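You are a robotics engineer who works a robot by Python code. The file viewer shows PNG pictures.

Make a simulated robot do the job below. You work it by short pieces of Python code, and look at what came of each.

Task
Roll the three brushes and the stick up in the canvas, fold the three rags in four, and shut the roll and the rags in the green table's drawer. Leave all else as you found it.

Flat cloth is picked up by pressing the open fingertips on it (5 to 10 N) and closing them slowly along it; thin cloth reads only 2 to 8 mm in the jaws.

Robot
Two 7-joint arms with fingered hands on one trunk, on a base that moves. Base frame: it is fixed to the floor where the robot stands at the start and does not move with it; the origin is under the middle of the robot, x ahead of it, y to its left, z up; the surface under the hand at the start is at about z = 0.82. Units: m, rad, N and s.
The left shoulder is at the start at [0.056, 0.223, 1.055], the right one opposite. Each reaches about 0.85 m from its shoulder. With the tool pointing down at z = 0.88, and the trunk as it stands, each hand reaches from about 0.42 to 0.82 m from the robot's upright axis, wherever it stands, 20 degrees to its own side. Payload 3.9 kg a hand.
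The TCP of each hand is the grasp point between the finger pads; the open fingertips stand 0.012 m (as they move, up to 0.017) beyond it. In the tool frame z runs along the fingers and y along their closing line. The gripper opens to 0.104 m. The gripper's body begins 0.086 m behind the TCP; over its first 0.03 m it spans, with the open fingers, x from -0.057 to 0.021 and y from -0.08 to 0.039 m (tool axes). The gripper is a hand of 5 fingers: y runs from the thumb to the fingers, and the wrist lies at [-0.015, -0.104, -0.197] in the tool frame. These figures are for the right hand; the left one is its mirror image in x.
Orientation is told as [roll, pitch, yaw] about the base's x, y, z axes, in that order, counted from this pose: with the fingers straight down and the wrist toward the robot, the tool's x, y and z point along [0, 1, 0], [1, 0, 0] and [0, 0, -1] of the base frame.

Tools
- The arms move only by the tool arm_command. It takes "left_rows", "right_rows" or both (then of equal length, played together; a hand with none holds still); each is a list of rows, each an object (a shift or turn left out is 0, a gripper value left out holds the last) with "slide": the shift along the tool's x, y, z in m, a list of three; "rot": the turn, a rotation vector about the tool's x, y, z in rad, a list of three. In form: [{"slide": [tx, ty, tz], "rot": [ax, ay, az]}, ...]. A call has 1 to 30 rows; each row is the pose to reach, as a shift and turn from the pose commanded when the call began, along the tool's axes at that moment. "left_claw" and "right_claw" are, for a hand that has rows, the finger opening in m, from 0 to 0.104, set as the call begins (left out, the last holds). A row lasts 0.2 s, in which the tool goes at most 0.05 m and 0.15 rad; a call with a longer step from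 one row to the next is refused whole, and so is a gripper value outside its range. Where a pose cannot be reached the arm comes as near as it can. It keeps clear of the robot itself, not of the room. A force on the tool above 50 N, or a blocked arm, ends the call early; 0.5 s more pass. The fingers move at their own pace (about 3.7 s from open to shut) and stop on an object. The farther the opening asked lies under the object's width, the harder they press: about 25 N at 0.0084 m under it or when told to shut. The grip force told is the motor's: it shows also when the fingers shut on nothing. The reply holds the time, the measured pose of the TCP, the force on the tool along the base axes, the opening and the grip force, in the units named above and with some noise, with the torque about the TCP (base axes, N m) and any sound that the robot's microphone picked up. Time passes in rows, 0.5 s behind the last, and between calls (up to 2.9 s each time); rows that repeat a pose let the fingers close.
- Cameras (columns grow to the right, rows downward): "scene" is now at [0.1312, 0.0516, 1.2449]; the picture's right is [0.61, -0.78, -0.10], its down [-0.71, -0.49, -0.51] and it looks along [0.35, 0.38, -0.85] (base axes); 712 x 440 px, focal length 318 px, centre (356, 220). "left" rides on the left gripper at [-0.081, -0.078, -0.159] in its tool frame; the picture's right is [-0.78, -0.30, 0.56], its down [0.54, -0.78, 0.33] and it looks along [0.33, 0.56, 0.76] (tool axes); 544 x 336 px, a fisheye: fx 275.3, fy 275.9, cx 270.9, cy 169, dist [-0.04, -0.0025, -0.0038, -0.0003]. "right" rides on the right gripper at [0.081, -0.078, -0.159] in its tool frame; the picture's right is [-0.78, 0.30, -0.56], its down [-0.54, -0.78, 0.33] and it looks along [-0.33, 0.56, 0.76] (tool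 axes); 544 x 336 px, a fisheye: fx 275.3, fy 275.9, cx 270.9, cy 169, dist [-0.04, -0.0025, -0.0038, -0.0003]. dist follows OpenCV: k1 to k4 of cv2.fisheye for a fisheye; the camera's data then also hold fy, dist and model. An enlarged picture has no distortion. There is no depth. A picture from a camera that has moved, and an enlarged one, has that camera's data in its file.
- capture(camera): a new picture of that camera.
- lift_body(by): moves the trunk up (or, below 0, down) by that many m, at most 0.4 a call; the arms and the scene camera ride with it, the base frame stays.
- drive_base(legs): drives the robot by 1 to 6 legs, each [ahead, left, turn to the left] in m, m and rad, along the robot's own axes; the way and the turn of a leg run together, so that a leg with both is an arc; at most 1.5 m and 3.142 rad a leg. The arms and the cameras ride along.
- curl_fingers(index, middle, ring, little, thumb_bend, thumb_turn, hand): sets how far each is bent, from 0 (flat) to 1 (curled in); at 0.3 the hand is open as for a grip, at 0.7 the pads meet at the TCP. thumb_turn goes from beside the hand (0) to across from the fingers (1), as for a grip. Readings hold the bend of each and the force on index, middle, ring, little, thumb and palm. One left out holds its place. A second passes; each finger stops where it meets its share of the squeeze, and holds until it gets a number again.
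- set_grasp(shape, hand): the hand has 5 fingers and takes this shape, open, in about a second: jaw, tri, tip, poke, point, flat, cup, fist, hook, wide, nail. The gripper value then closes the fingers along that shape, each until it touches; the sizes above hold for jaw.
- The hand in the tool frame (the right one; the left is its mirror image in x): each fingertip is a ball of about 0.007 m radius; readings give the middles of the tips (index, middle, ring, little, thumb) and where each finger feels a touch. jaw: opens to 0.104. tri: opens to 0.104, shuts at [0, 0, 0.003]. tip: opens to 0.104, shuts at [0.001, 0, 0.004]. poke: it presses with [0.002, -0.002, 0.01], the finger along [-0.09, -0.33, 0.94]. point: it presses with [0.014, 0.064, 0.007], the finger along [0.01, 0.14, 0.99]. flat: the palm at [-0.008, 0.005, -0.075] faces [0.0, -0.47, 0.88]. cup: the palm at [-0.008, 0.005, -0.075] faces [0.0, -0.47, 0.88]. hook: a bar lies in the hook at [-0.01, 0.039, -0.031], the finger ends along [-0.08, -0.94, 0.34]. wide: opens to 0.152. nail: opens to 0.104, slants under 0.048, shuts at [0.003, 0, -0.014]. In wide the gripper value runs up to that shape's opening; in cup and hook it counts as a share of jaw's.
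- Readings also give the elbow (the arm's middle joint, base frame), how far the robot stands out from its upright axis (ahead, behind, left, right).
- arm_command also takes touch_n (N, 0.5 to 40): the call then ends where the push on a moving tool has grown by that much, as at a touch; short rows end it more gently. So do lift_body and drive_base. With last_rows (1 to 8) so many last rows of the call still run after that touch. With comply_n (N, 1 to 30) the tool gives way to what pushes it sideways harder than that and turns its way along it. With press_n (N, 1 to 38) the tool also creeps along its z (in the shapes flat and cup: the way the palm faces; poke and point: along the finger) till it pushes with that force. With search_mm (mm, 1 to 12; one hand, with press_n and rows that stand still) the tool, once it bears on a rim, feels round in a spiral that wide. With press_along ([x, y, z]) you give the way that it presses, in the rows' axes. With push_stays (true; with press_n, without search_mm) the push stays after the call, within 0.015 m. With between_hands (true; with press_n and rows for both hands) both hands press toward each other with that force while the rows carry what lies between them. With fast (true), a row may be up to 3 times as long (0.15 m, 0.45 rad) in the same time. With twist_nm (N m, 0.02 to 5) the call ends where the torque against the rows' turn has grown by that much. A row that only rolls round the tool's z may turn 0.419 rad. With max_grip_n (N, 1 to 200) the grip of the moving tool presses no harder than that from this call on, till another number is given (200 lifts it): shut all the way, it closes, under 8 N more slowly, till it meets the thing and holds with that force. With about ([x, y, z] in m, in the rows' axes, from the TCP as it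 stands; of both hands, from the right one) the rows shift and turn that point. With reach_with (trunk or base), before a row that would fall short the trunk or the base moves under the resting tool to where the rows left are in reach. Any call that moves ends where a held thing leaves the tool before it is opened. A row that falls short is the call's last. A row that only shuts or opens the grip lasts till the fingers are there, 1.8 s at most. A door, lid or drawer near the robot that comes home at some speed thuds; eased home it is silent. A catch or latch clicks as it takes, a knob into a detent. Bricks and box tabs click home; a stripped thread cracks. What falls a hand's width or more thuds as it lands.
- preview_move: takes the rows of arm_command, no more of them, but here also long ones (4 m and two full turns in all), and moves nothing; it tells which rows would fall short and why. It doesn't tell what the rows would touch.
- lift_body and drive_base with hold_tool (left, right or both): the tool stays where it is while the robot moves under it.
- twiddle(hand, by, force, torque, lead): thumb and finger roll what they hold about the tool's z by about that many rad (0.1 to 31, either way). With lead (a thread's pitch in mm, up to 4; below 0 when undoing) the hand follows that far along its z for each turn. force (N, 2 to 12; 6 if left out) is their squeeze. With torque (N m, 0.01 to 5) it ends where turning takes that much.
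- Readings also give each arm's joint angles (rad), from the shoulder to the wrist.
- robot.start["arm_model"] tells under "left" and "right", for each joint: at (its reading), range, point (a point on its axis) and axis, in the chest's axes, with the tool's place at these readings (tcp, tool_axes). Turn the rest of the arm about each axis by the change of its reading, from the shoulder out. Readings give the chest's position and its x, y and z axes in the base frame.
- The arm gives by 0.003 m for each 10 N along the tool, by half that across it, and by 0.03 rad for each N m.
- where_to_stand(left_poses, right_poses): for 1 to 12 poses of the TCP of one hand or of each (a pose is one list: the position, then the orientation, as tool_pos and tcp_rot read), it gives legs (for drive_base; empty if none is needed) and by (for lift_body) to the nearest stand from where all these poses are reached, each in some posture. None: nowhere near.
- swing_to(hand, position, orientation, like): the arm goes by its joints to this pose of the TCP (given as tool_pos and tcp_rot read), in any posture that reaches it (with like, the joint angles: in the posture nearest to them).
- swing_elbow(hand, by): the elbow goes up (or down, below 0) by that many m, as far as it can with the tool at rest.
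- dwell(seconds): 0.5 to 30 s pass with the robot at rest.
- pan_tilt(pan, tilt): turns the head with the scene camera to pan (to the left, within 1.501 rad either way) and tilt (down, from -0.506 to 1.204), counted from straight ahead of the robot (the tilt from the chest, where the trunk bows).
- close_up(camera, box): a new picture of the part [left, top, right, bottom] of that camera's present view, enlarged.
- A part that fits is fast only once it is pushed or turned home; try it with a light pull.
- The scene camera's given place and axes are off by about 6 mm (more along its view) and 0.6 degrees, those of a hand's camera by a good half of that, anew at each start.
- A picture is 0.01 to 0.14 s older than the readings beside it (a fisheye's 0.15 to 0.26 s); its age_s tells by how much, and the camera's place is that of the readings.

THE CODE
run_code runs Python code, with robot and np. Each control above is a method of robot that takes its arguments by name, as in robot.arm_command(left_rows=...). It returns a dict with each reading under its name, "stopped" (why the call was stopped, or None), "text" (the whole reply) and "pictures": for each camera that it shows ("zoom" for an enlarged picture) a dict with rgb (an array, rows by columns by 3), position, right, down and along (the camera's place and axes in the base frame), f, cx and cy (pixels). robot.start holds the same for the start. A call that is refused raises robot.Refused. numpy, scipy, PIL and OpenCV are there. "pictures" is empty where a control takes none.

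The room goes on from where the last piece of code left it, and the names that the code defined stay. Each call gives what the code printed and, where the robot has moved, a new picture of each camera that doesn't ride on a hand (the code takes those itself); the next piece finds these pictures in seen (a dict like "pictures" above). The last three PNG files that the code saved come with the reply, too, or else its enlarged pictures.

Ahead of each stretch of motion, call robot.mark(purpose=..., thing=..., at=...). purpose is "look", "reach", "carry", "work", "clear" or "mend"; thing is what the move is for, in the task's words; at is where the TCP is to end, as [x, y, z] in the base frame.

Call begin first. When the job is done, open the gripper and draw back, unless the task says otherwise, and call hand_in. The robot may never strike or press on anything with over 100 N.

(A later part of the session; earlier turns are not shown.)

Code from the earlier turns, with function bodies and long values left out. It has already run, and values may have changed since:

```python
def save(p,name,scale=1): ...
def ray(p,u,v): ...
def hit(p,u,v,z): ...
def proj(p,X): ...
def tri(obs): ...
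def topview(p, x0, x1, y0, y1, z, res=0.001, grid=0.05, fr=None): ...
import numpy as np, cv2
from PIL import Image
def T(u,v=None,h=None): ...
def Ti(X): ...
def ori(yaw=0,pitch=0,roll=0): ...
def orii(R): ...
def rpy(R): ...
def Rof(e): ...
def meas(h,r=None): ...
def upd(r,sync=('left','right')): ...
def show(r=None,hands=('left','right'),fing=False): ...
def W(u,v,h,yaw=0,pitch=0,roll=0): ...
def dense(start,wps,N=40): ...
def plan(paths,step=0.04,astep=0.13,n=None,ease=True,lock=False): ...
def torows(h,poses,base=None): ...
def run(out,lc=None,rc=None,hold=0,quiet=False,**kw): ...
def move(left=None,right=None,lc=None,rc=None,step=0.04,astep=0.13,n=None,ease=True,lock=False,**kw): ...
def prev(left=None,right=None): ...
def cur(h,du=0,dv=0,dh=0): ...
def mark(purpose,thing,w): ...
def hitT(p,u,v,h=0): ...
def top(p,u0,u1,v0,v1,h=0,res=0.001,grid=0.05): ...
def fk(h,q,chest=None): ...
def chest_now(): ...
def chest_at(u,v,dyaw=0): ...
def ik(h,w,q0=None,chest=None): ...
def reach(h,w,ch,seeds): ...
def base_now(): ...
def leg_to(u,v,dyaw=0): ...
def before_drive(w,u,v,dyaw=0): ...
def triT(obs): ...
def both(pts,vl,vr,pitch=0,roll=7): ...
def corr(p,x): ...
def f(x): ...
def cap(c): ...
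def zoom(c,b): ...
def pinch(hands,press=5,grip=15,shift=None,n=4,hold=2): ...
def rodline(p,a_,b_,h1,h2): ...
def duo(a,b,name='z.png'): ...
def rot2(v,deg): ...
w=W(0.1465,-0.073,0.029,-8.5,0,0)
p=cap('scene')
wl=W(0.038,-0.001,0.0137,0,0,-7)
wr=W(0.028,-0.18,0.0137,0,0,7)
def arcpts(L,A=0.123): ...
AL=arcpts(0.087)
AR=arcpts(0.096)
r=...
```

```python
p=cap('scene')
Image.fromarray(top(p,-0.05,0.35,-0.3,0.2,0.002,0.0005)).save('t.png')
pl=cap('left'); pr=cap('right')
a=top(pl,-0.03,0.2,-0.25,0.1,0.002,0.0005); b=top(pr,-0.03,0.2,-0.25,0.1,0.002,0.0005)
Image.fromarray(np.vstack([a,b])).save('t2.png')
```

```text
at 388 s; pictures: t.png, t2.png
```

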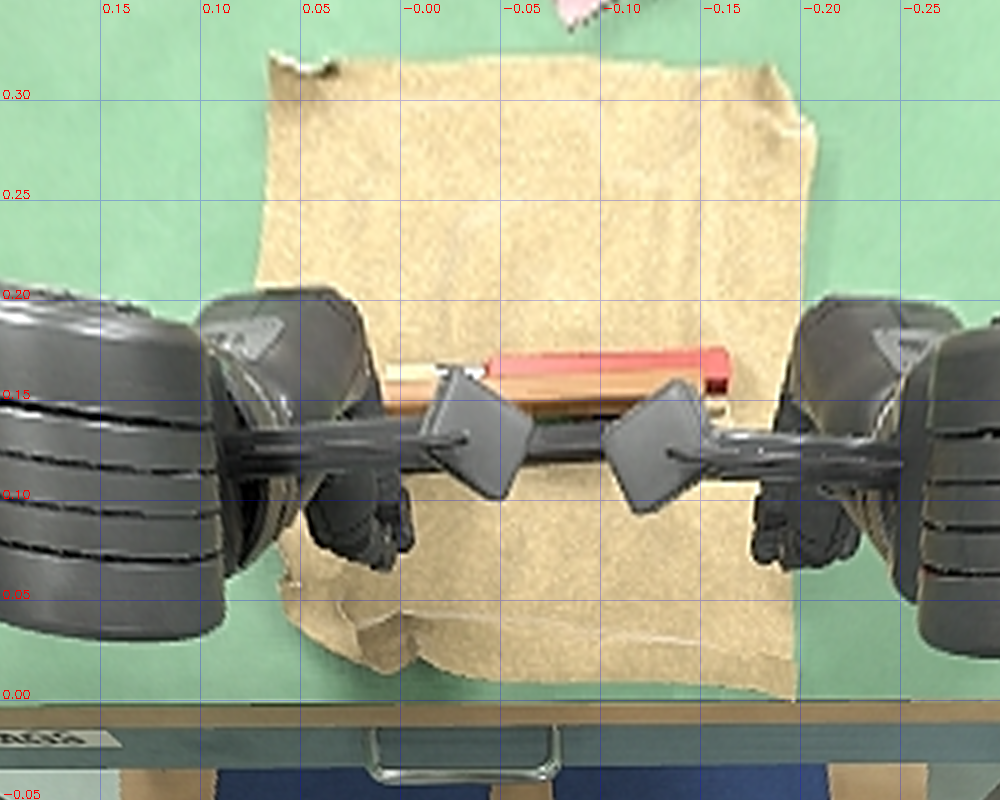

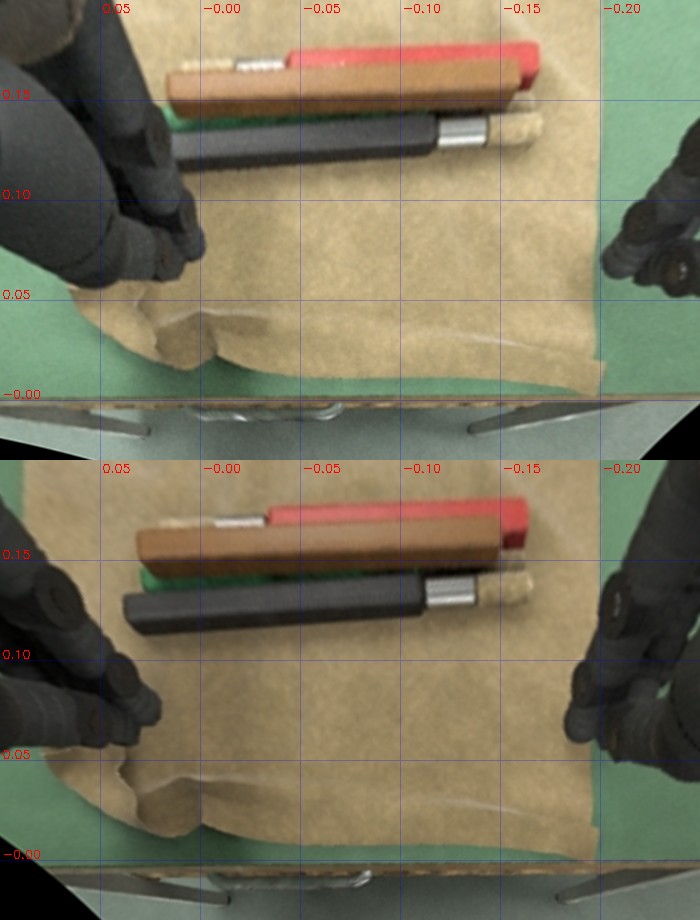

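```python
wl=W(0.040,-0.003,0.0145,0,0,-7); wr=W(0.031,-0.178,0.0142,0,0,7)
mark('mend','the canvas',wl)
r=move(left=[W(0.041,-0.003,0.028,0,0,-7),wl],right=[W(0.032,-0.178,0.028,0,0,7),wr],lc=0.034,rc=0.034,step=0.012)
mark('work','the canvas',wl)
r=pinch(['left','right'],press=6,grip=20)
if not r['stopped']:
    r=move(left=[cur('left',0.003,0,0.02)],right=[cur('right',0.003,0,0.02)],step=0.012,lock=True)
p=cap('scene')
Image.fromarray(top(p,-0.05,0.35,-0.3,0.2,0.002,0.0005)).save('t.png')
duo(cap('left'),cap('right'),'d.png')
```

```text
left uvh [ 0.04   -0.0033  0.014 ] ypr [ 0.2  0.  -7.1] F [0.4 0.  0.8] w 0.0333 gf 0.1 ff [0.0, 0.5, 0.0, 0.0, 0.1, 0.0] q [ 1.66  0.71 -1.97  2.26  0.62 -1.24  1.86]
right uvh [ 0.0307 -0.1779  0.0143] ypr [0.1 0.  7.1] F [-0.2 -0.5  0.2] w 0.0351 gf 0.1 ff [0.0, 0.0, 0.0, 0.1, 0.0, 0.1] q [ 1.55  0.68 -1.86  2.26 -2.53  1.34 -1.32]
  > left_touch: [-, [0.0159, 0.0225, 0.0125], -, -, -]
  > left joints allow a turn about the tool's z of: [1.047, -1.571]
  > right joints allow a turn about the tool's z of: [5.061, -1.047]
left uvh [ 0.04   -0.0045  0.0129] ypr [ 0.2 -0.2 -7.2] F [ 0.3 -0.5  5.9] w 0.0 gf 20.1 ff [0.1, 0.1, 0.0, 0.0, 0.1, 0.0] q [ 1.65  0.7  -1.97  2.25  0.62 -1.24  1.86]
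right uvh [ 0.0308 -0.1766  0.0143] ypr [ 0.1 -0.2  7.2] F [-0.3  1.   6.8] w 0.0 gf 19.9 ff [0.0, 0.1, 0.1, 0.0, 0.1, 0.0] q [ 1.54  0.67 -1.86  2.26 -2.54  1.34 -1.32]
  > left joints allow a turn about the tool's z of: [1.047, -1.571]
  > right joints allow a turn about the tool's z of: [5.061, -1.047]
left uvh [ 0.0431 -0.0037  0.0297] ypr [-0.3  0.2 -7.1] F [-0.1  0.   0. ] w 0.0 gf 9.1 ff [0.0, 0.0, 0.1, 0.0, 0.0, 0.1] q [ 1.68  0.72 -1.94  2.26  0.68 -1.24  1.82]
right uvh [ 0.0338 -0.1779  0.0305] ypr [-0.1  0.   7.1] F [-0.2 -0.4 -0.8] w 0.0 gf 20.0 ff [0.0, 0.0, 0.0, 0.0, 0.0, 0.0] q [ 1.58  0.68 -1.83  2.27 -2.48  1.35 -1.34]
  > left joints allow a turn about the tool's z of: [1.047, -1.571]
  > right joints allow a turn about the tool's z of: [5.061, -1.047]
at 395 s; pictures: scene, t.png, d.png
```

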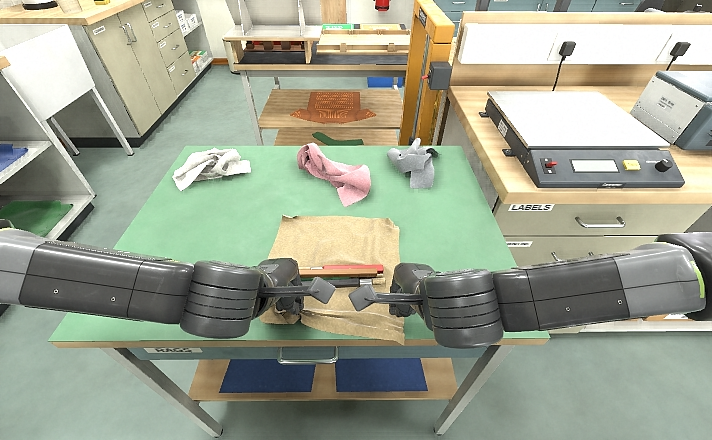

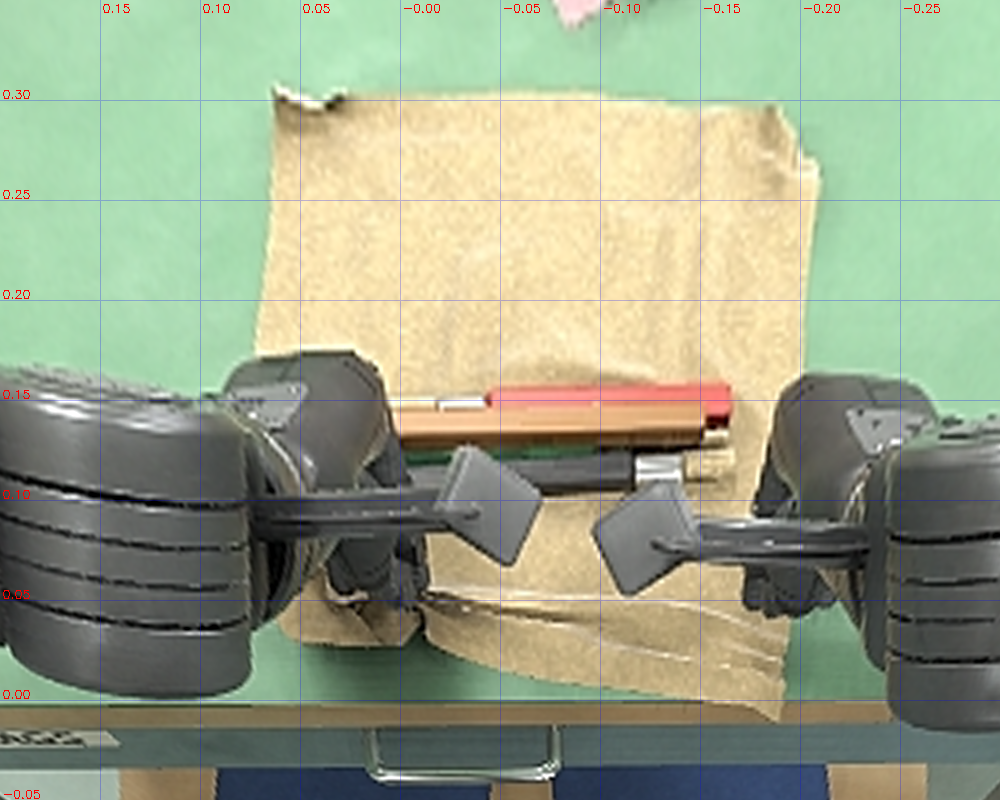

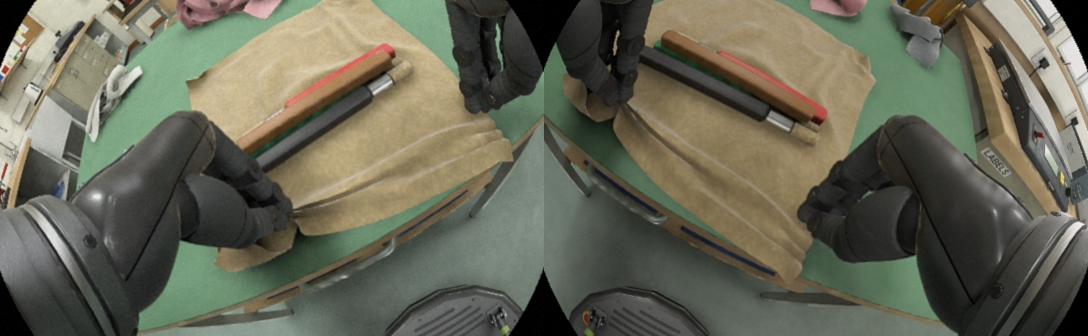

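```python
wr=W(0.037,-0.172,0.0145,8,-3,3)
mark('mend','the canvas',wr)
r=move(right=[W(0.037,-0.173,0.027,8,-3,3)],rc=0.036,step=0.012,n=3)
r=move(right=[wr],step=0.008)
show(hands=['right'],fing=True)
mark('work','the canvas',wr)
r=pinch(['right'],press=6,grip=20)
if not r['stopped']:
    r=move(right=[cur('right',0.003,0,0.018)],step=0.012,lock=True)
p=cap('scene')
Image.fromarray(top(p,-0.05,0.35,-0.3,0.2,0.002,0.0005)).save('t.png')
duo(cap('left'),cap('right'),'d.png')
```

```text
right uvh [ 0.0368 -0.173   0.0271] ypr [ 8.3 -2.7  3.2] F [-0.1 -0.4 -0.3] w 0.0367 gf 0.1 ff [0.0, 0.0, 0.1, 0.1, 0.0, 0.0] q [ 1.6   0.66 -1.87  2.27 -2.53  1.3  -1.45]
  > right joints allow a turn about the tool's z of: [5.061, -1.047]
right uvh [ 0.0365 -0.1717  0.0147] ypr [ 8.3 -3.   2.7] F [-0.1 -0.3 -0.4] w 0.0364 gf 0.1 ff [0.0, 0.0, 0.0, 0.0, 0.1, 0.1] q [ 1.57  0.65 -1.89  2.26 -2.58  1.31 -1.44]
  > right joints allow a turn about the tool's z of: [5.061, -1.047]
right uvh [ 0.0365 -0.1717  0.0147] ypr [ 8.3 -3.   2.7] F [-0.1 -0.3 -0.4] w 0.0364 gf 0.1 ff [0.0, 0.0, 0.0, 0.0, 0.1, 0.1] q [ 1.57  0.65 -1.89  2.26 -2.58  1.31 -1.44]
  tips [[0.0608, -0.1619, 0.0124], [0.0629, -0.1787, 0.0117], [0.0665, -0.196, 0.0142], [0.0692, -0.2105, 0.0259], [0.0102, -0.1748, 0.0101]] bend [0.56, 0.56, 0.56, 0.56, 0.56, 1.0]
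  > right joints allow a turn about the tool's z of: [5.061, -1.047]
right uvh [ 0.0372 -0.1712  0.0126] ypr [ 8.3 -3.2  2.6] F [-0.4 -0.6  5.8] w 0.0 gf 20.3 ff [0.1, 0.1, 0.1, 0.0, 0.1, 0.1] q [ 1.56  0.65 -1.89  2.25 -2.59  1.31 -1.44]
  > right joints allow a turn about the tool's z of: [5.061, -1.047]
right uvh [ 0.0399 -0.1716  0.0273] ypr [ 8.3 -3.   2.6] F [-0.5 -0.3 -0.3] w 0.0 gf 20.0 ff [0.0, 0.0, 0.0, 0.0, 0.1, 0.1] q [ 1.59  0.65 -1.87  2.26 -2.54  1.31 -1.46]
  > right joints allow a turn about the tool's z of: [5.061, -1.047]
at 403 s; pictures: scene, t.png, d.png
```

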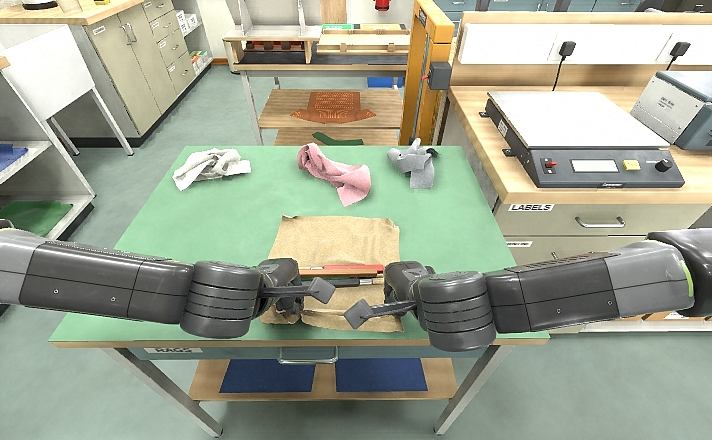

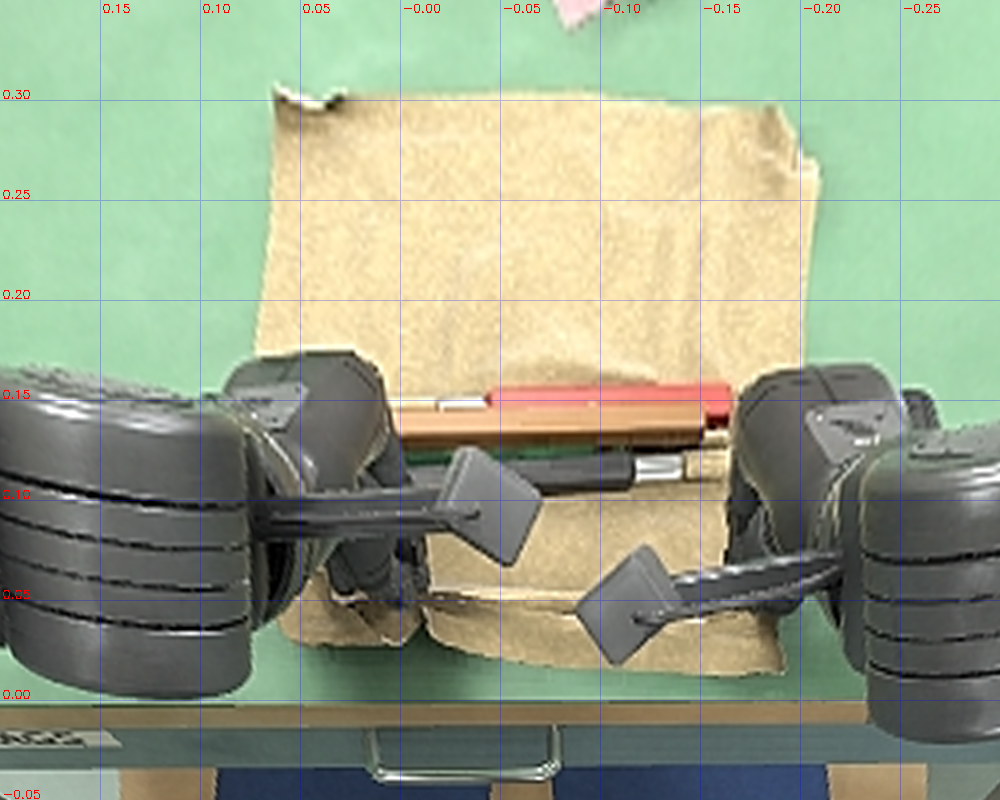

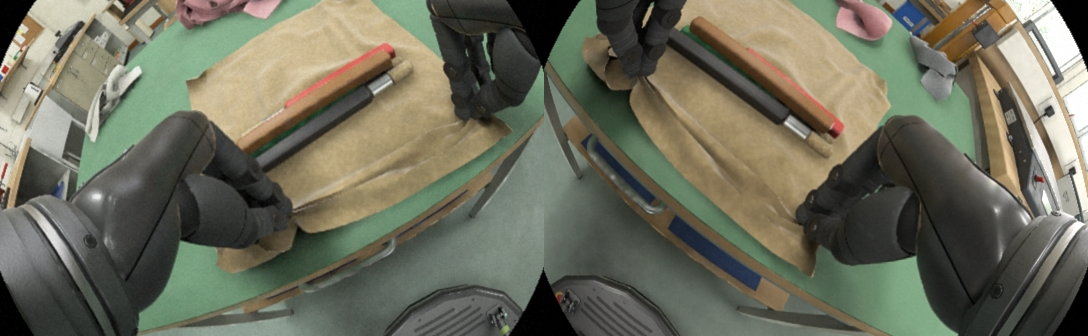

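```python
def arc2(A,L0):
    P=[]
    for a in (40,65,90):
        s=np.radians(a); e=(A-L0*np.cos(s),L0*np.sin(s)); P.append((e[0]-0.007*np.cos(s),e[1]+0.011+0.004*np.sin(s)))
    for a in (120,145):
        s=np.radians(a); L=L0-0.015; P.append((A-(L+0.007)*np.cos(s),0.015+L*np.sin(s)+0.011+0.004*np.sin(s)))
    P.append((A+0.017+(L0-0.036)+0.007+0.003,0.046))
    return P
AL=arc2(0.098,0.056); AR=arc2(0.106,0.063)
print(np.round(AL,3),np.round(AR,3))
LW=[W(u,-0.004,h,0,0,-7) for u,h in AL]; RW=[W(u,-0.173,h,8,-3,3) for u,h in AR]
mark('work','the canvas',LW[-1])
r=move(left=LW,right=RW,step=0.014,lock=True)
p=cap('scene')
Image.fromarray(top(p,0.0,0.35,-0.3,0.2,0.015,0.0005)).save('t.png')
a=cap('left');b=cap('right')
duo(a,b,'d.png')
```

```text
[[0.05  0.05 ]
 [0.071 0.065]
 [0.098 0.071]
 [0.122 0.065]
 [0.137 0.052]
 [0.145 0.046]] [[0.052 0.054]
 [0.076 0.072]
 [0.106 0.078]
 [0.133 0.071]
 [0.151 0.056]
 [0.16  0.046]]
left uvh [ 0.145  -0.0041  0.0453] ypr [ 0.2 -0.2 -7.1] F [0.5 0.3 0.3] w 0.0 gf 8.8 ff [0.1, 0.0, 0.1, 0.1, 0.0, 0.1] q [ 1.73  0.65 -1.9   1.92  0.86 -1.06  1.58]
right uvh [ 0.1599 -0.1739  0.0466] ypr [ 7.8 -3.3  3.1] F [-0.5 -0.4 -0.2] w 0.0 gf 20.2 ff [0.0, 0.1, 0.0, 0.1, 0.0, 0.1] q [ 1.64  0.6  -1.79  1.86 -2.34  1.08 -1.74]
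  > left joints allow a turn about the tool's z of: [0.698, -2.094]
  > right joints allow a turn about the tool's z of: [5.236, -0.698]
at 406 s; pictures: scene, t.png, d.png
```

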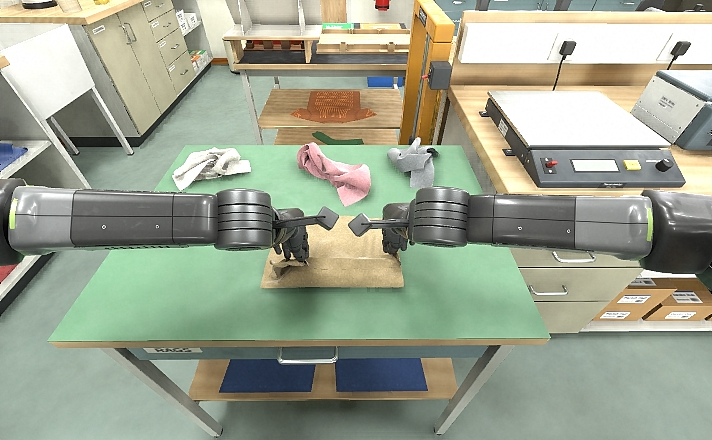

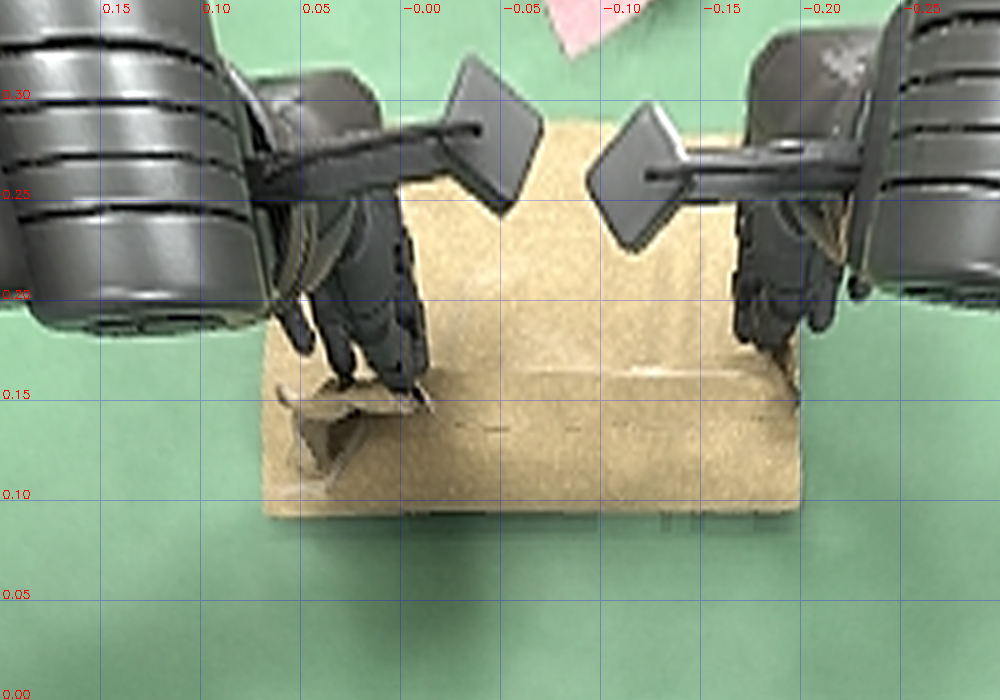

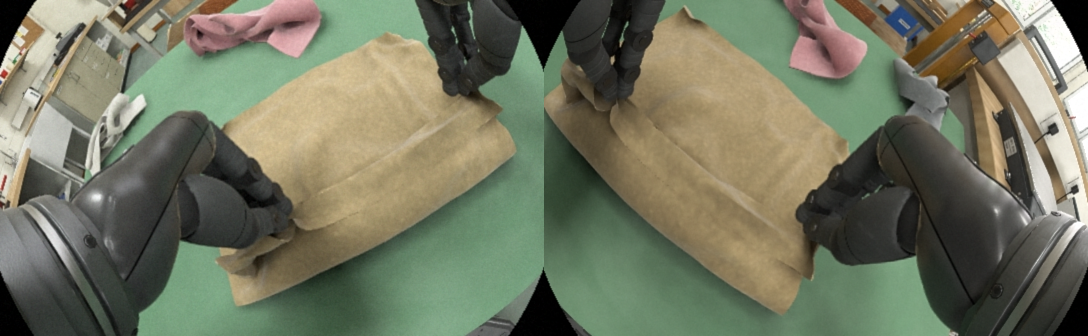

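```python
wl=W(0.152,-0.004,0.039,0,0,-7); wr=W(0.166,-0.173,0.038,8,-3,3)
r=move(left=[wl],right=[wr],step=0.008,lock=True)
mark('clear','the canvas',W(0.16,0.0,0.06))
r=move(left=[cur('left',0.004,0,0.002)],right=[cur('right',0.004,0,0.002)],lc=0.032,rc=0.032,n=3,ease=False,quiet=True)
wl=W(0.275,0.012,0.032,-8,-3,-3); wr=W(0.272,-0.165,0.032,8,-3,3)
mark('reach','the canvas',wl)
r=move(left=[cur('left',0.01,0.002,0.02),W(0.23,0.01,0.06,-6,-2,-4),wl],right=[cur('right',0.01,0,0.02),W(0.23,-0.168,0.06,8,-3,3),wr],step=0.03)
p=cap('scene')
Image.fromarray(top(p,0.0,0.38,-0.3,0.2,0.002,0.0005)).save('t.png')
a=cap('left');b=cap('right')
duo(a,b,'d.png')
Image.fromarray(np.vstack([top(a,0.1,0.35,-0.25,0.1,0.002,0.0005),top(b,0.1,0.35,-0.25,0.1,0.002,0.0005)])).save('t2.png')
```

```text
left uvh [ 0.1523 -0.0038  0.04  ] ypr [ 0.2 -0.2 -7.1] F [0.1 0.1 0.8] w 0.0 gf 9.2 ff [0.0, 0.0, 0.0, 0.0, 0.0, 0.0] q [ 1.71  0.64 -1.9   1.88  0.85 -1.05  1.57]
right uvh [ 0.1662 -0.1726  0.0381] ypr [ 7.8 -2.7  3.2] F [-0.2 -0.5 -0.1] w 0.0 gf 20.1 ff [0.0, 0.1, 0.1, 0.0, 0.0, 0.0] q [ 1.64  0.58 -1.81  1.82 -2.33  1.05 -1.75]
  > left joints allow a turn about the tool's z of: [0.698, -2.094]
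  > right joints allow a turn about the tool's z of: [5.411, -0.698]
left uvh [0.2745 0.0124 0.0328] ypr [-8.5 -3.1 -2.9] F [0.7 0.3 0.6] w 0.0309 gf 0.0 ff [0.0, 0.0, 0.0, 0.1, 0.0, 0.0] q [ 1.68  0.48 -1.92  1.36  1.08 -0.76  1.06]
right uvh [ 0.2721 -0.1643  0.0325] ypr [ 8.  -3.2  3.1] F [-0.3 -0.1 -0.3] w 0.0307 gf 0.0 ff [0.0, 0.0, 0.0, 0.0, 0.1, 0.0] q [ 1.6   0.39 -1.79  1.32 -2.15  0.87 -2.05]
  > left joints allow a turn about the tool's z of: [0.349, -1.571]
  > right joints allow a turn about the tool's z of: [1.571, -0.524]
at 410 s; pictures: scene, t.png, d.png, t2.png
```

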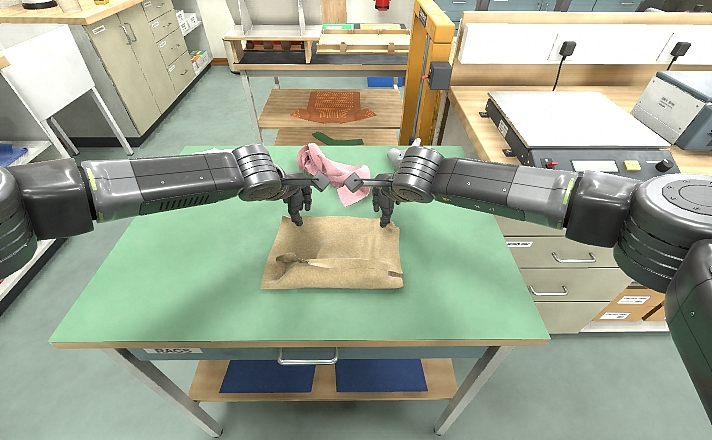

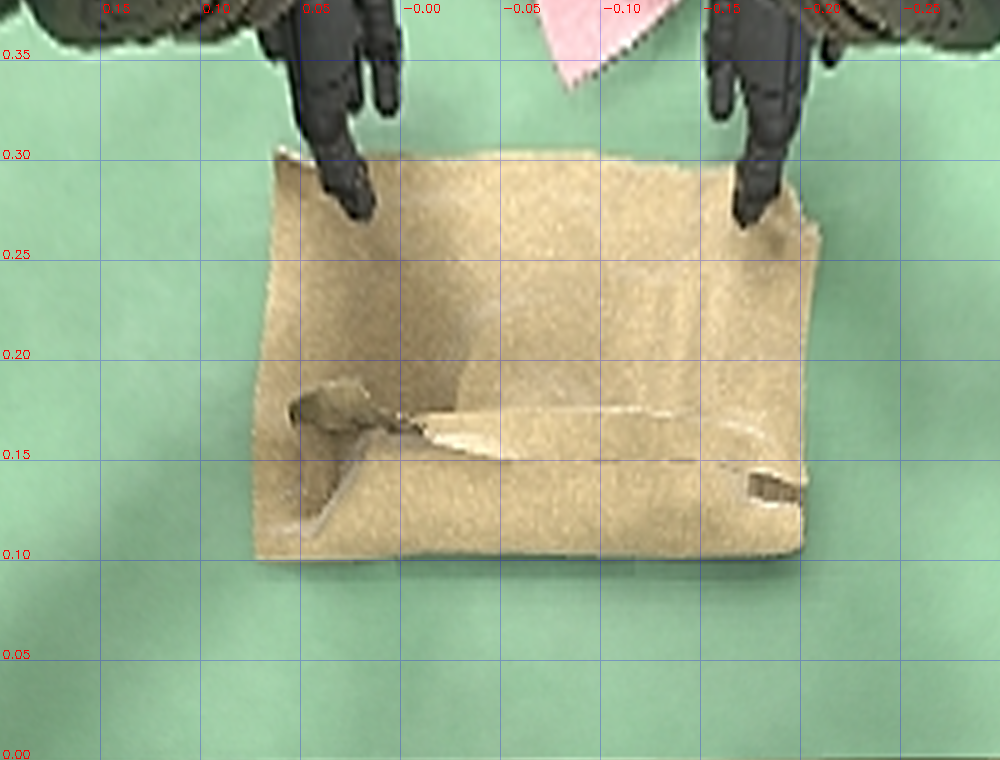

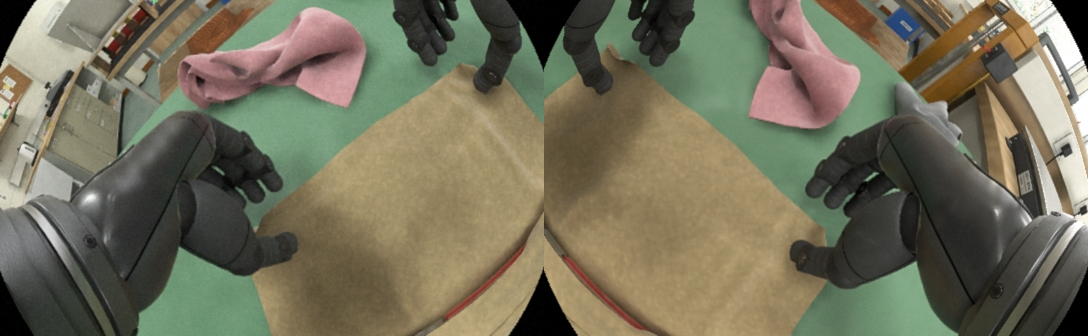

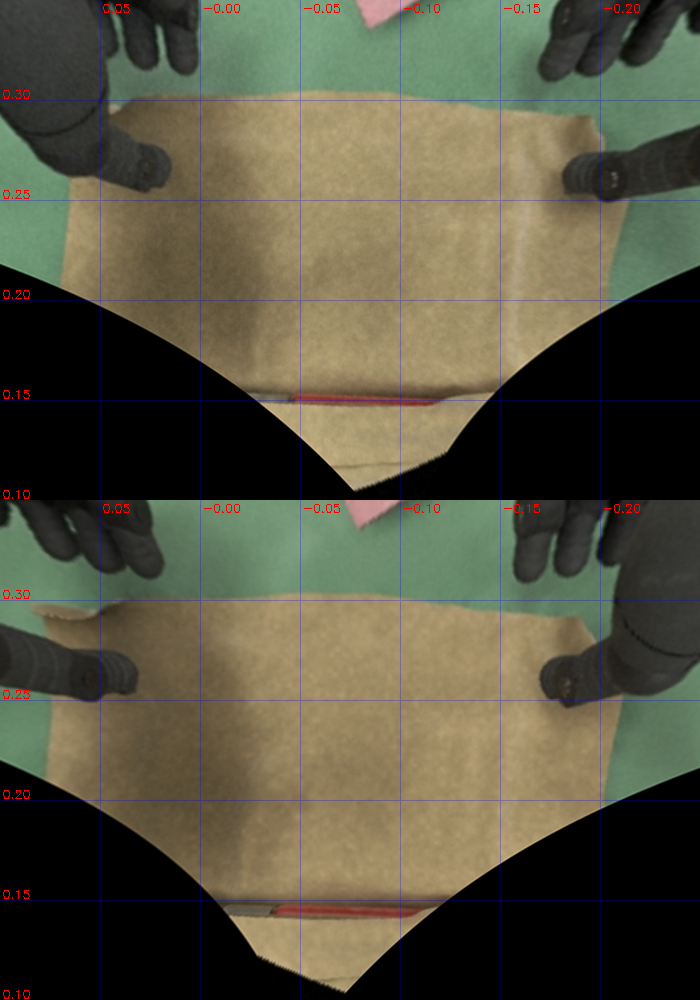

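```python
wl=W(0.273,0.012,0.0143,-8,-3,-3); wr=W(0.265,-0.163,0.0140,8,-3,3)
r=move(left=[wl],right=[wr],lc=0.034,rc=0.034,step=0.012,quiet=True)
show(fing=True)
mark('work','the canvas',wl)
r=pinch(['left','right'],press=6,grip=20)
if not r['stopped']:
    r=move(left=[cur('left',-0.002,0,0.022)],right=[cur('right',-0.002,0,0.022)],step=0.012,lock=True)
p=cap('scene')
Image.fromarray(top(p,0.0,0.38,-0.3,0.2,0.002,0.0005)).save('t.png')
duo(cap('left'),cap('right'),'d.png')
```

```text
left uvh [0.2737 0.0117 0.0143] ypr [-8.  -3.1 -3. ] F [0.3 0.5 0.2] w 0.033 gf 0.1 ff [0.1, 0.0, 0.1, 0.0, 0.0, 0.0] q [ 1.65  0.47 -1.92  1.35  1.03 -0.74  1.1 ]
  tips [[0.2965, 0.0025, 0.0124], [0.2989, 0.0196, 0.0104], [0.3015, 0.0353, 0.0147], [0.3063, 0.0518, 0.0258], [0.2494, 0.0156, 0.0093]] bend [0.57, 0.57, 0.57, 0.57, 0.58, 1.0]
right uvh [ 0.2649 -0.1637  0.0142] ypr [ 7.8 -3.1  2.6] F [-0.1 -0.6 -0.2] w 0.0325 gf 0.1 ff [0.0, 0.1, 0.0, 0.0, 0.1, 0.1] q [ 1.58  0.39 -1.8   1.34 -2.2   0.86 -2.  ]
  tips [[0.288, -0.1544, 0.0113], [0.2899, -0.1716, 0.0114], [0.2929, -0.1883, 0.0137], [0.296, -0.2023, 0.026], [0.2405, -0.1675, 0.0106]] bend [0.57, 0.57, 0.57, 0.57, 0.57, 1.0]
  > left joints allow a turn about the tool's z of: [0.349, -1.571]
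  > right joints allow a turn about the tool's z of: [1.571, -0.524]
left uvh [0.274  0.011  0.0132] ypr [-8.  -3.2 -3. ] F [-0.8  4.7  7.2] w 0.0 gf 20.3 ff [0.1, 1.1, 0.0, 0.2, 0.3, 0.1] q [ 1.64  0.47 -1.92  1.33  1.03 -0.74  1.09]
right uvh [ 0.2654 -0.1634  0.0123] ypr [ 7.8 -3.3  2.6] F [ 0.5 -1.4  6.3] w 0.0 gf 19.6 ff [0.0, 3.8, 0.0, 0.1, 0.1, 0.0] q [ 1.57  0.39 -1.8   1.33 -2.21  0.85 -2.  ]
  > left_touch: [-, [0.0131, 0.0004, 0.0133], -, -, -]
  > right_touch: [-, [-0.0141, -0.0029, 0.0107], -, -, -]
  > left joints allow a turn about the tool's z of: [0.349, -1.571]
  > right joints allow a turn about the tool's z of: [1.571, -0.524]
left uvh [0.272  0.0114 0.0312] ypr [-8. -3. -3.] F [0.  1.  0.1] w 0.0 gf 20.1 ff [0.0, 0.0, 0.1, 0.0, 0.0, 0.0] q [ 1.67  0.48 -1.9   1.37  1.05 -0.78  1.08]
right uvh [ 0.2638 -0.1642  0.0306] ypr [ 7.8 -3.1  2.6] F [-0.  -0.1 -0.8] w 0.0 gf 19.9 ff [0.0, 0.0, 0.2, 0.0, 0.0, 0.1] q [ 1.6   0.4  -1.79  1.36 -2.18  0.89 -2.01]
  > left joints allow a turn about the tool's z of: [0.349, -1.571]
  > right joints allow a turn about the tool's z of: [1.571, -0.524]
at 418 s; pictures: scene, t.png, d.png
```

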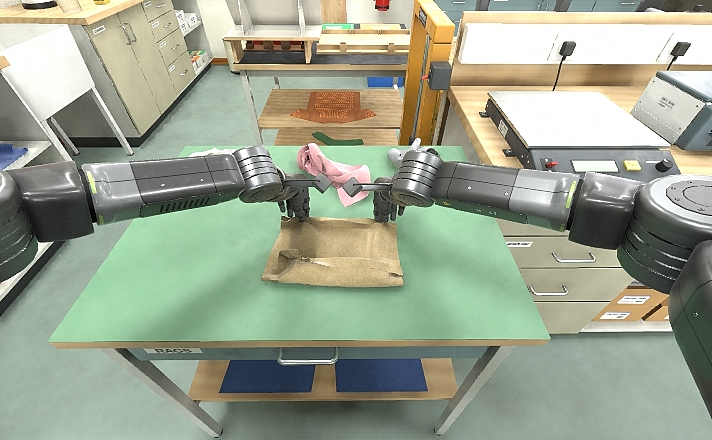

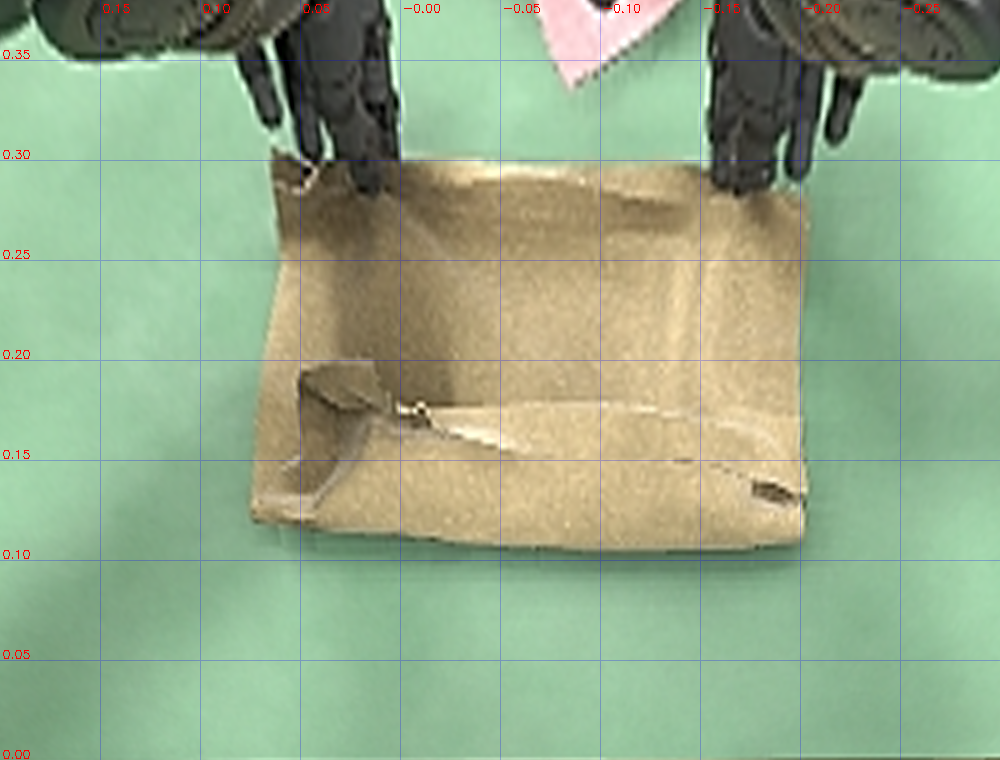

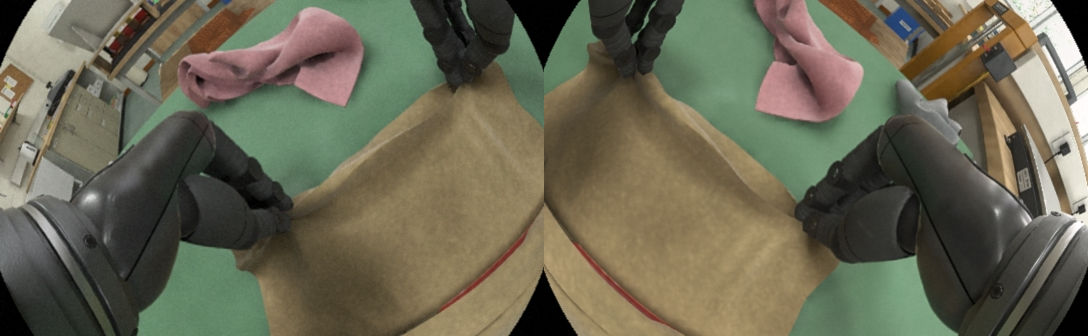

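```python
def arc3(A,L0):
    P=[]
    for a in (30,60,90):
        s=np.radians(a); P.append((A+(L0+0.007)*np.cos(s),L0*np.sin(s)+0.011+0.004*np.sin(s)))
    for a in (115,140):
        s=np.radians(a); L=L0-0.018; P.append((A+(L+0.007)*np.cos(s),0.018+L*np.sin(s)+0.011+0.004*np.sin(s)))
    for a in (165,190):
        s=np.radians(a); L=L0-0.042; P.append((A-0.019+(L+0.007)*np.cos(s),0.033+L*np.sin(s)+0.011))
    P.append((P[-1][0]-0.002,0.021))
    return P
AL=arc3(0.162,0.104); AR=arc3(0.157,0.101)
print(np.round(AL,3),np.round(AR,3))
LW=[W(u,0.0115,h,-8,-3,-3) for u,h in AL]; RW=[W(u,-0.164,h,8,-3,3) for u,h in AR]
mark('work','the canvas',LW[-1])
r=move(left=LW,right=RW,step=0.018,lock=True)
p=cap('scene')
Image.fromarray(top(p,0.0,0.3,-0.3,0.2,0.015,0.0005)).save('t.png')
a=cap('left');b=cap('right')
save(a,'l.png',2);save(b,'r.png',2)
```

```text
[[0.258 0.065]
 [0.218 0.105]
 [0.162 0.119]
 [0.123 0.111]
 [0.091 0.087]
 [0.076 0.06 ]
 [0.075 0.033]
 [0.073 0.021]] [[0.251 0.064]
 [0.211 0.102]
 [0.157 0.116]
 [0.119 0.108]
 [0.088 0.085]
 [0.074 0.059]
 [0.073 0.034]
 [0.071 0.021]]
left uvh [0.073  0.0108 0.021 ] ypr [-8.  -3.1 -2.9] F [0.2 0.4 0.5] w 0.0 gf 19.4 ff [0.1, 0.1, 0.1, 0.0, 0.0, 0.0] q [ 1.67  0.75 -1.97  2.18  0.62 -1.13  1.63]
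right uvh [ 0.0698 -0.1638  0.0219] ypr [ 8.4 -2.7  3.2] F [ 0.2 -0.3 -0.7] w 0.0 gf 20.0 ff [0.0, 0.0, 0.0, 0.0, 0.0, 0.0] q [ 1.58  0.62 -1.85  2.14 -2.51  1.24 -1.51]
  > left joints allow a turn about the tool's z of: [0.873, -1.745]
  > right joints allow a turn about the tool's z of: [5.236, -0.873]
at 425 s; pictures: scene, t.png, l.png, r.png
```

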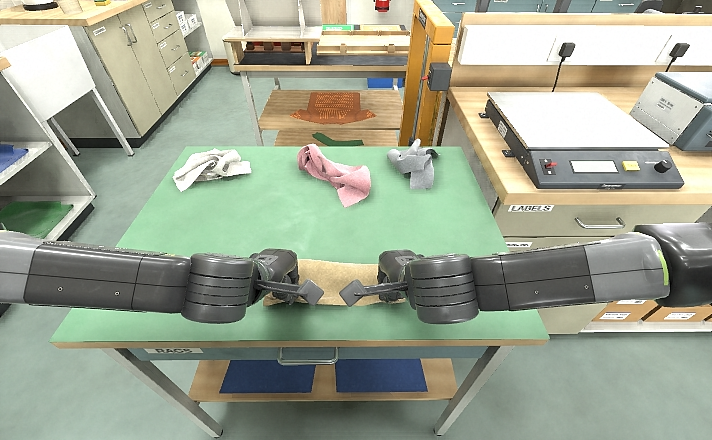

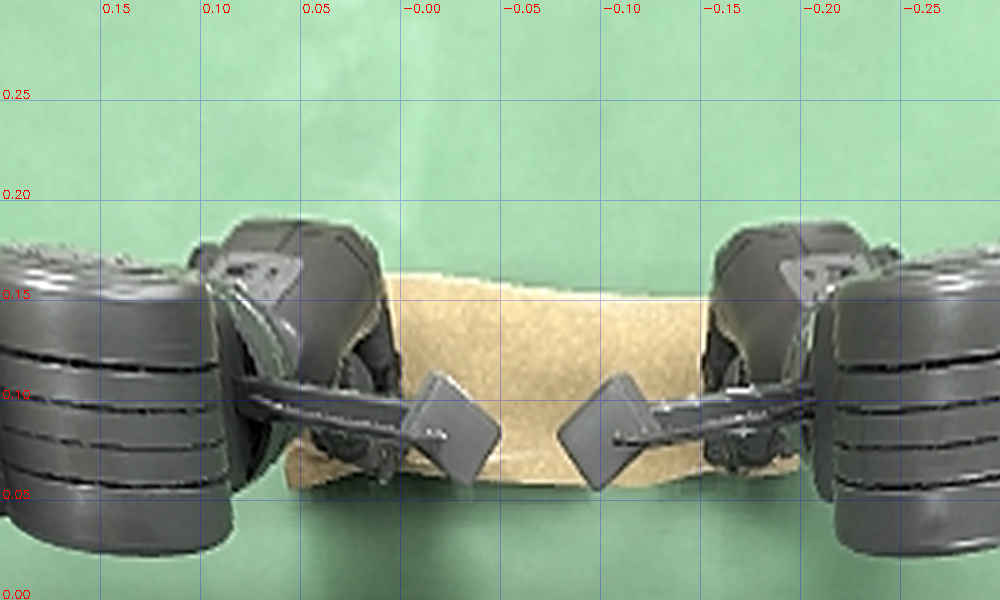

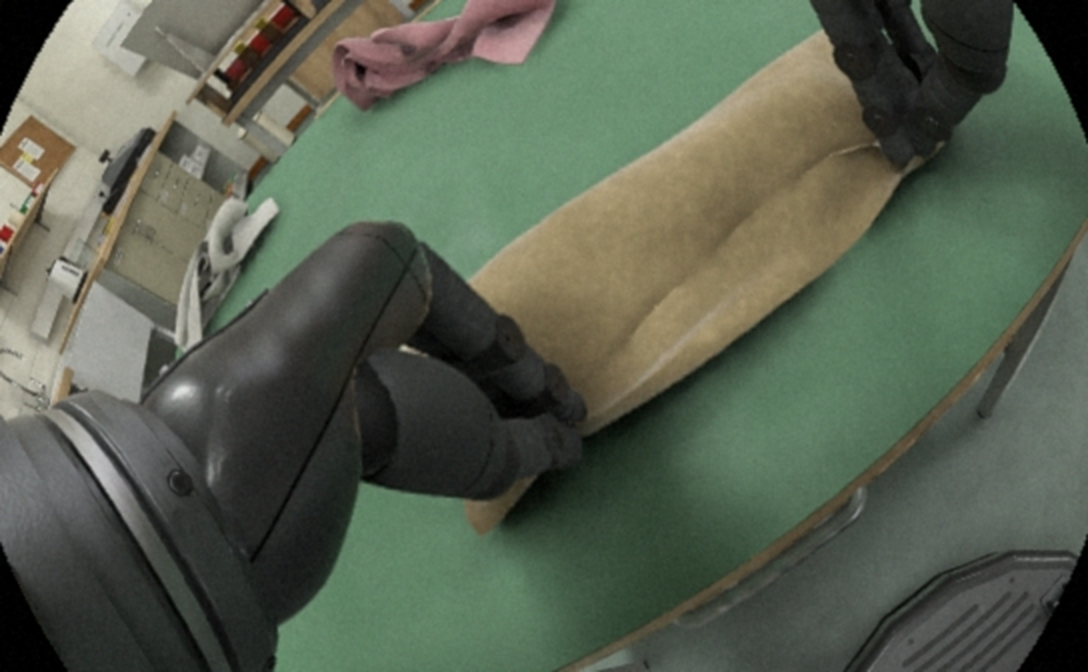

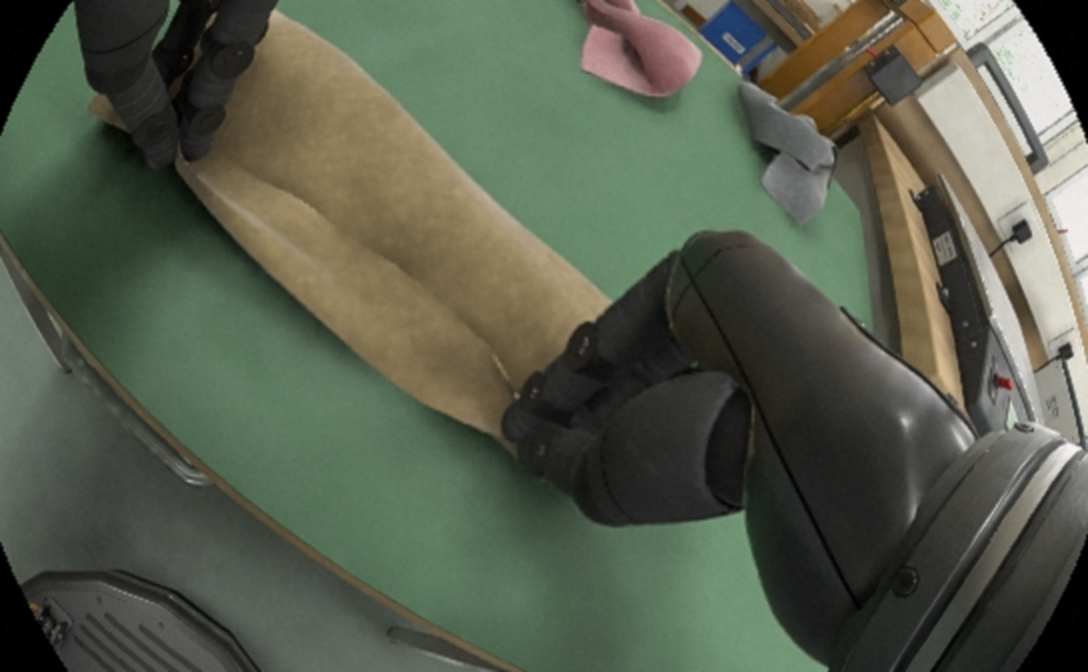

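```python
r=move(left=[W(0.062,0.0115,0.0165,-8,-3,-3)],right=[W(0.064,-0.164,0.0165,8,-3,3)],step=0.008,lock=True)
wl=W(0.085,0.085,0.075,-4,0,-3); wr=W(0.08,-0.225,0.075,4,0,3)
mark('clear','the roll',wl)
r=move(left=[cur('left',-0.008,0,0.002)],right=[cur('right',-0.008,0,0.002)],lc=0.026,rc=0.026,n=3,ease=False,quiet=True)
r=move(left=[cur('left',-0.006,0.004,0.022),W(0.06,0.05,0.065,-6,-1,-3),wl],right=[cur('right',-0.006,-0.004,0.022),W(0.06,-0.195,0.065,6,-1,3),wr],step=0.03)
p=cap('scene')
Image.fromarray(top(p,0.0,0.25,-0.3,0.2,0.012,0.0005)).save('t.png')
a=cap('left');b=cap('right')
save(a,'l.png',2);save(b,'r.png',2)
```

```text
left uvh [0.0618 0.0113 0.0164] ypr [-7.8 -3.  -2.9] F [0.5 0.6 0.5] w 0.0 gf 19.9 ff [0.0, 0.0, 0.0, 0.0, 0.0, 0.1] q [ 1.66  0.76 -1.97  2.21  0.58 -1.15  1.66]
right uvh [ 0.0648 -0.1645  0.0164] ypr [ 7.8 -3.1  3.1] F [0.1 0.1 0.5] w 0.0 gf 20.3 ff [0.0, 0.0, 0.1, 0.0, 0.0, 0.0] q [ 1.57  0.62 -1.86  2.15 -2.54  1.25 -1.48]
  > left joints allow a turn about the tool's z of: [0.873, -1.745]
  > right joints allow a turn about the tool's z of: [5.236, -0.873]
left uvh [0.0848 0.0849 0.0747] ypr [-4.   0.1 -3. ] F [ 0.2 -0.   0.7] w 0.0257 gf 0.1 ff [0.0, 0.0, 0.1, 0.1, 0.0, 0.0] q [ 1.86  0.97 -1.97  2.19  0.9  -1.07  1.4 ]
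right uvh [ 0.0798 -0.2253  0.0753] ypr [ 4.1 -0.1  3.2] F [-0.2 -0.4 -0.6] w 0.0257 gf 0.1 ff [0.1, 0.0, 0.0, 0.1, 0.0, 0.0] q [ 1.73  0.81 -1.81  2.18 -2.28  1.22 -1.65]
  > left joints allow a turn about the tool's z of: [3.84, -1.92]
  > right joints allow a turn about the tool's z of: [5.236, -0.873]
at 430 s; pictures: scene, t.png, l.png, r.png
```

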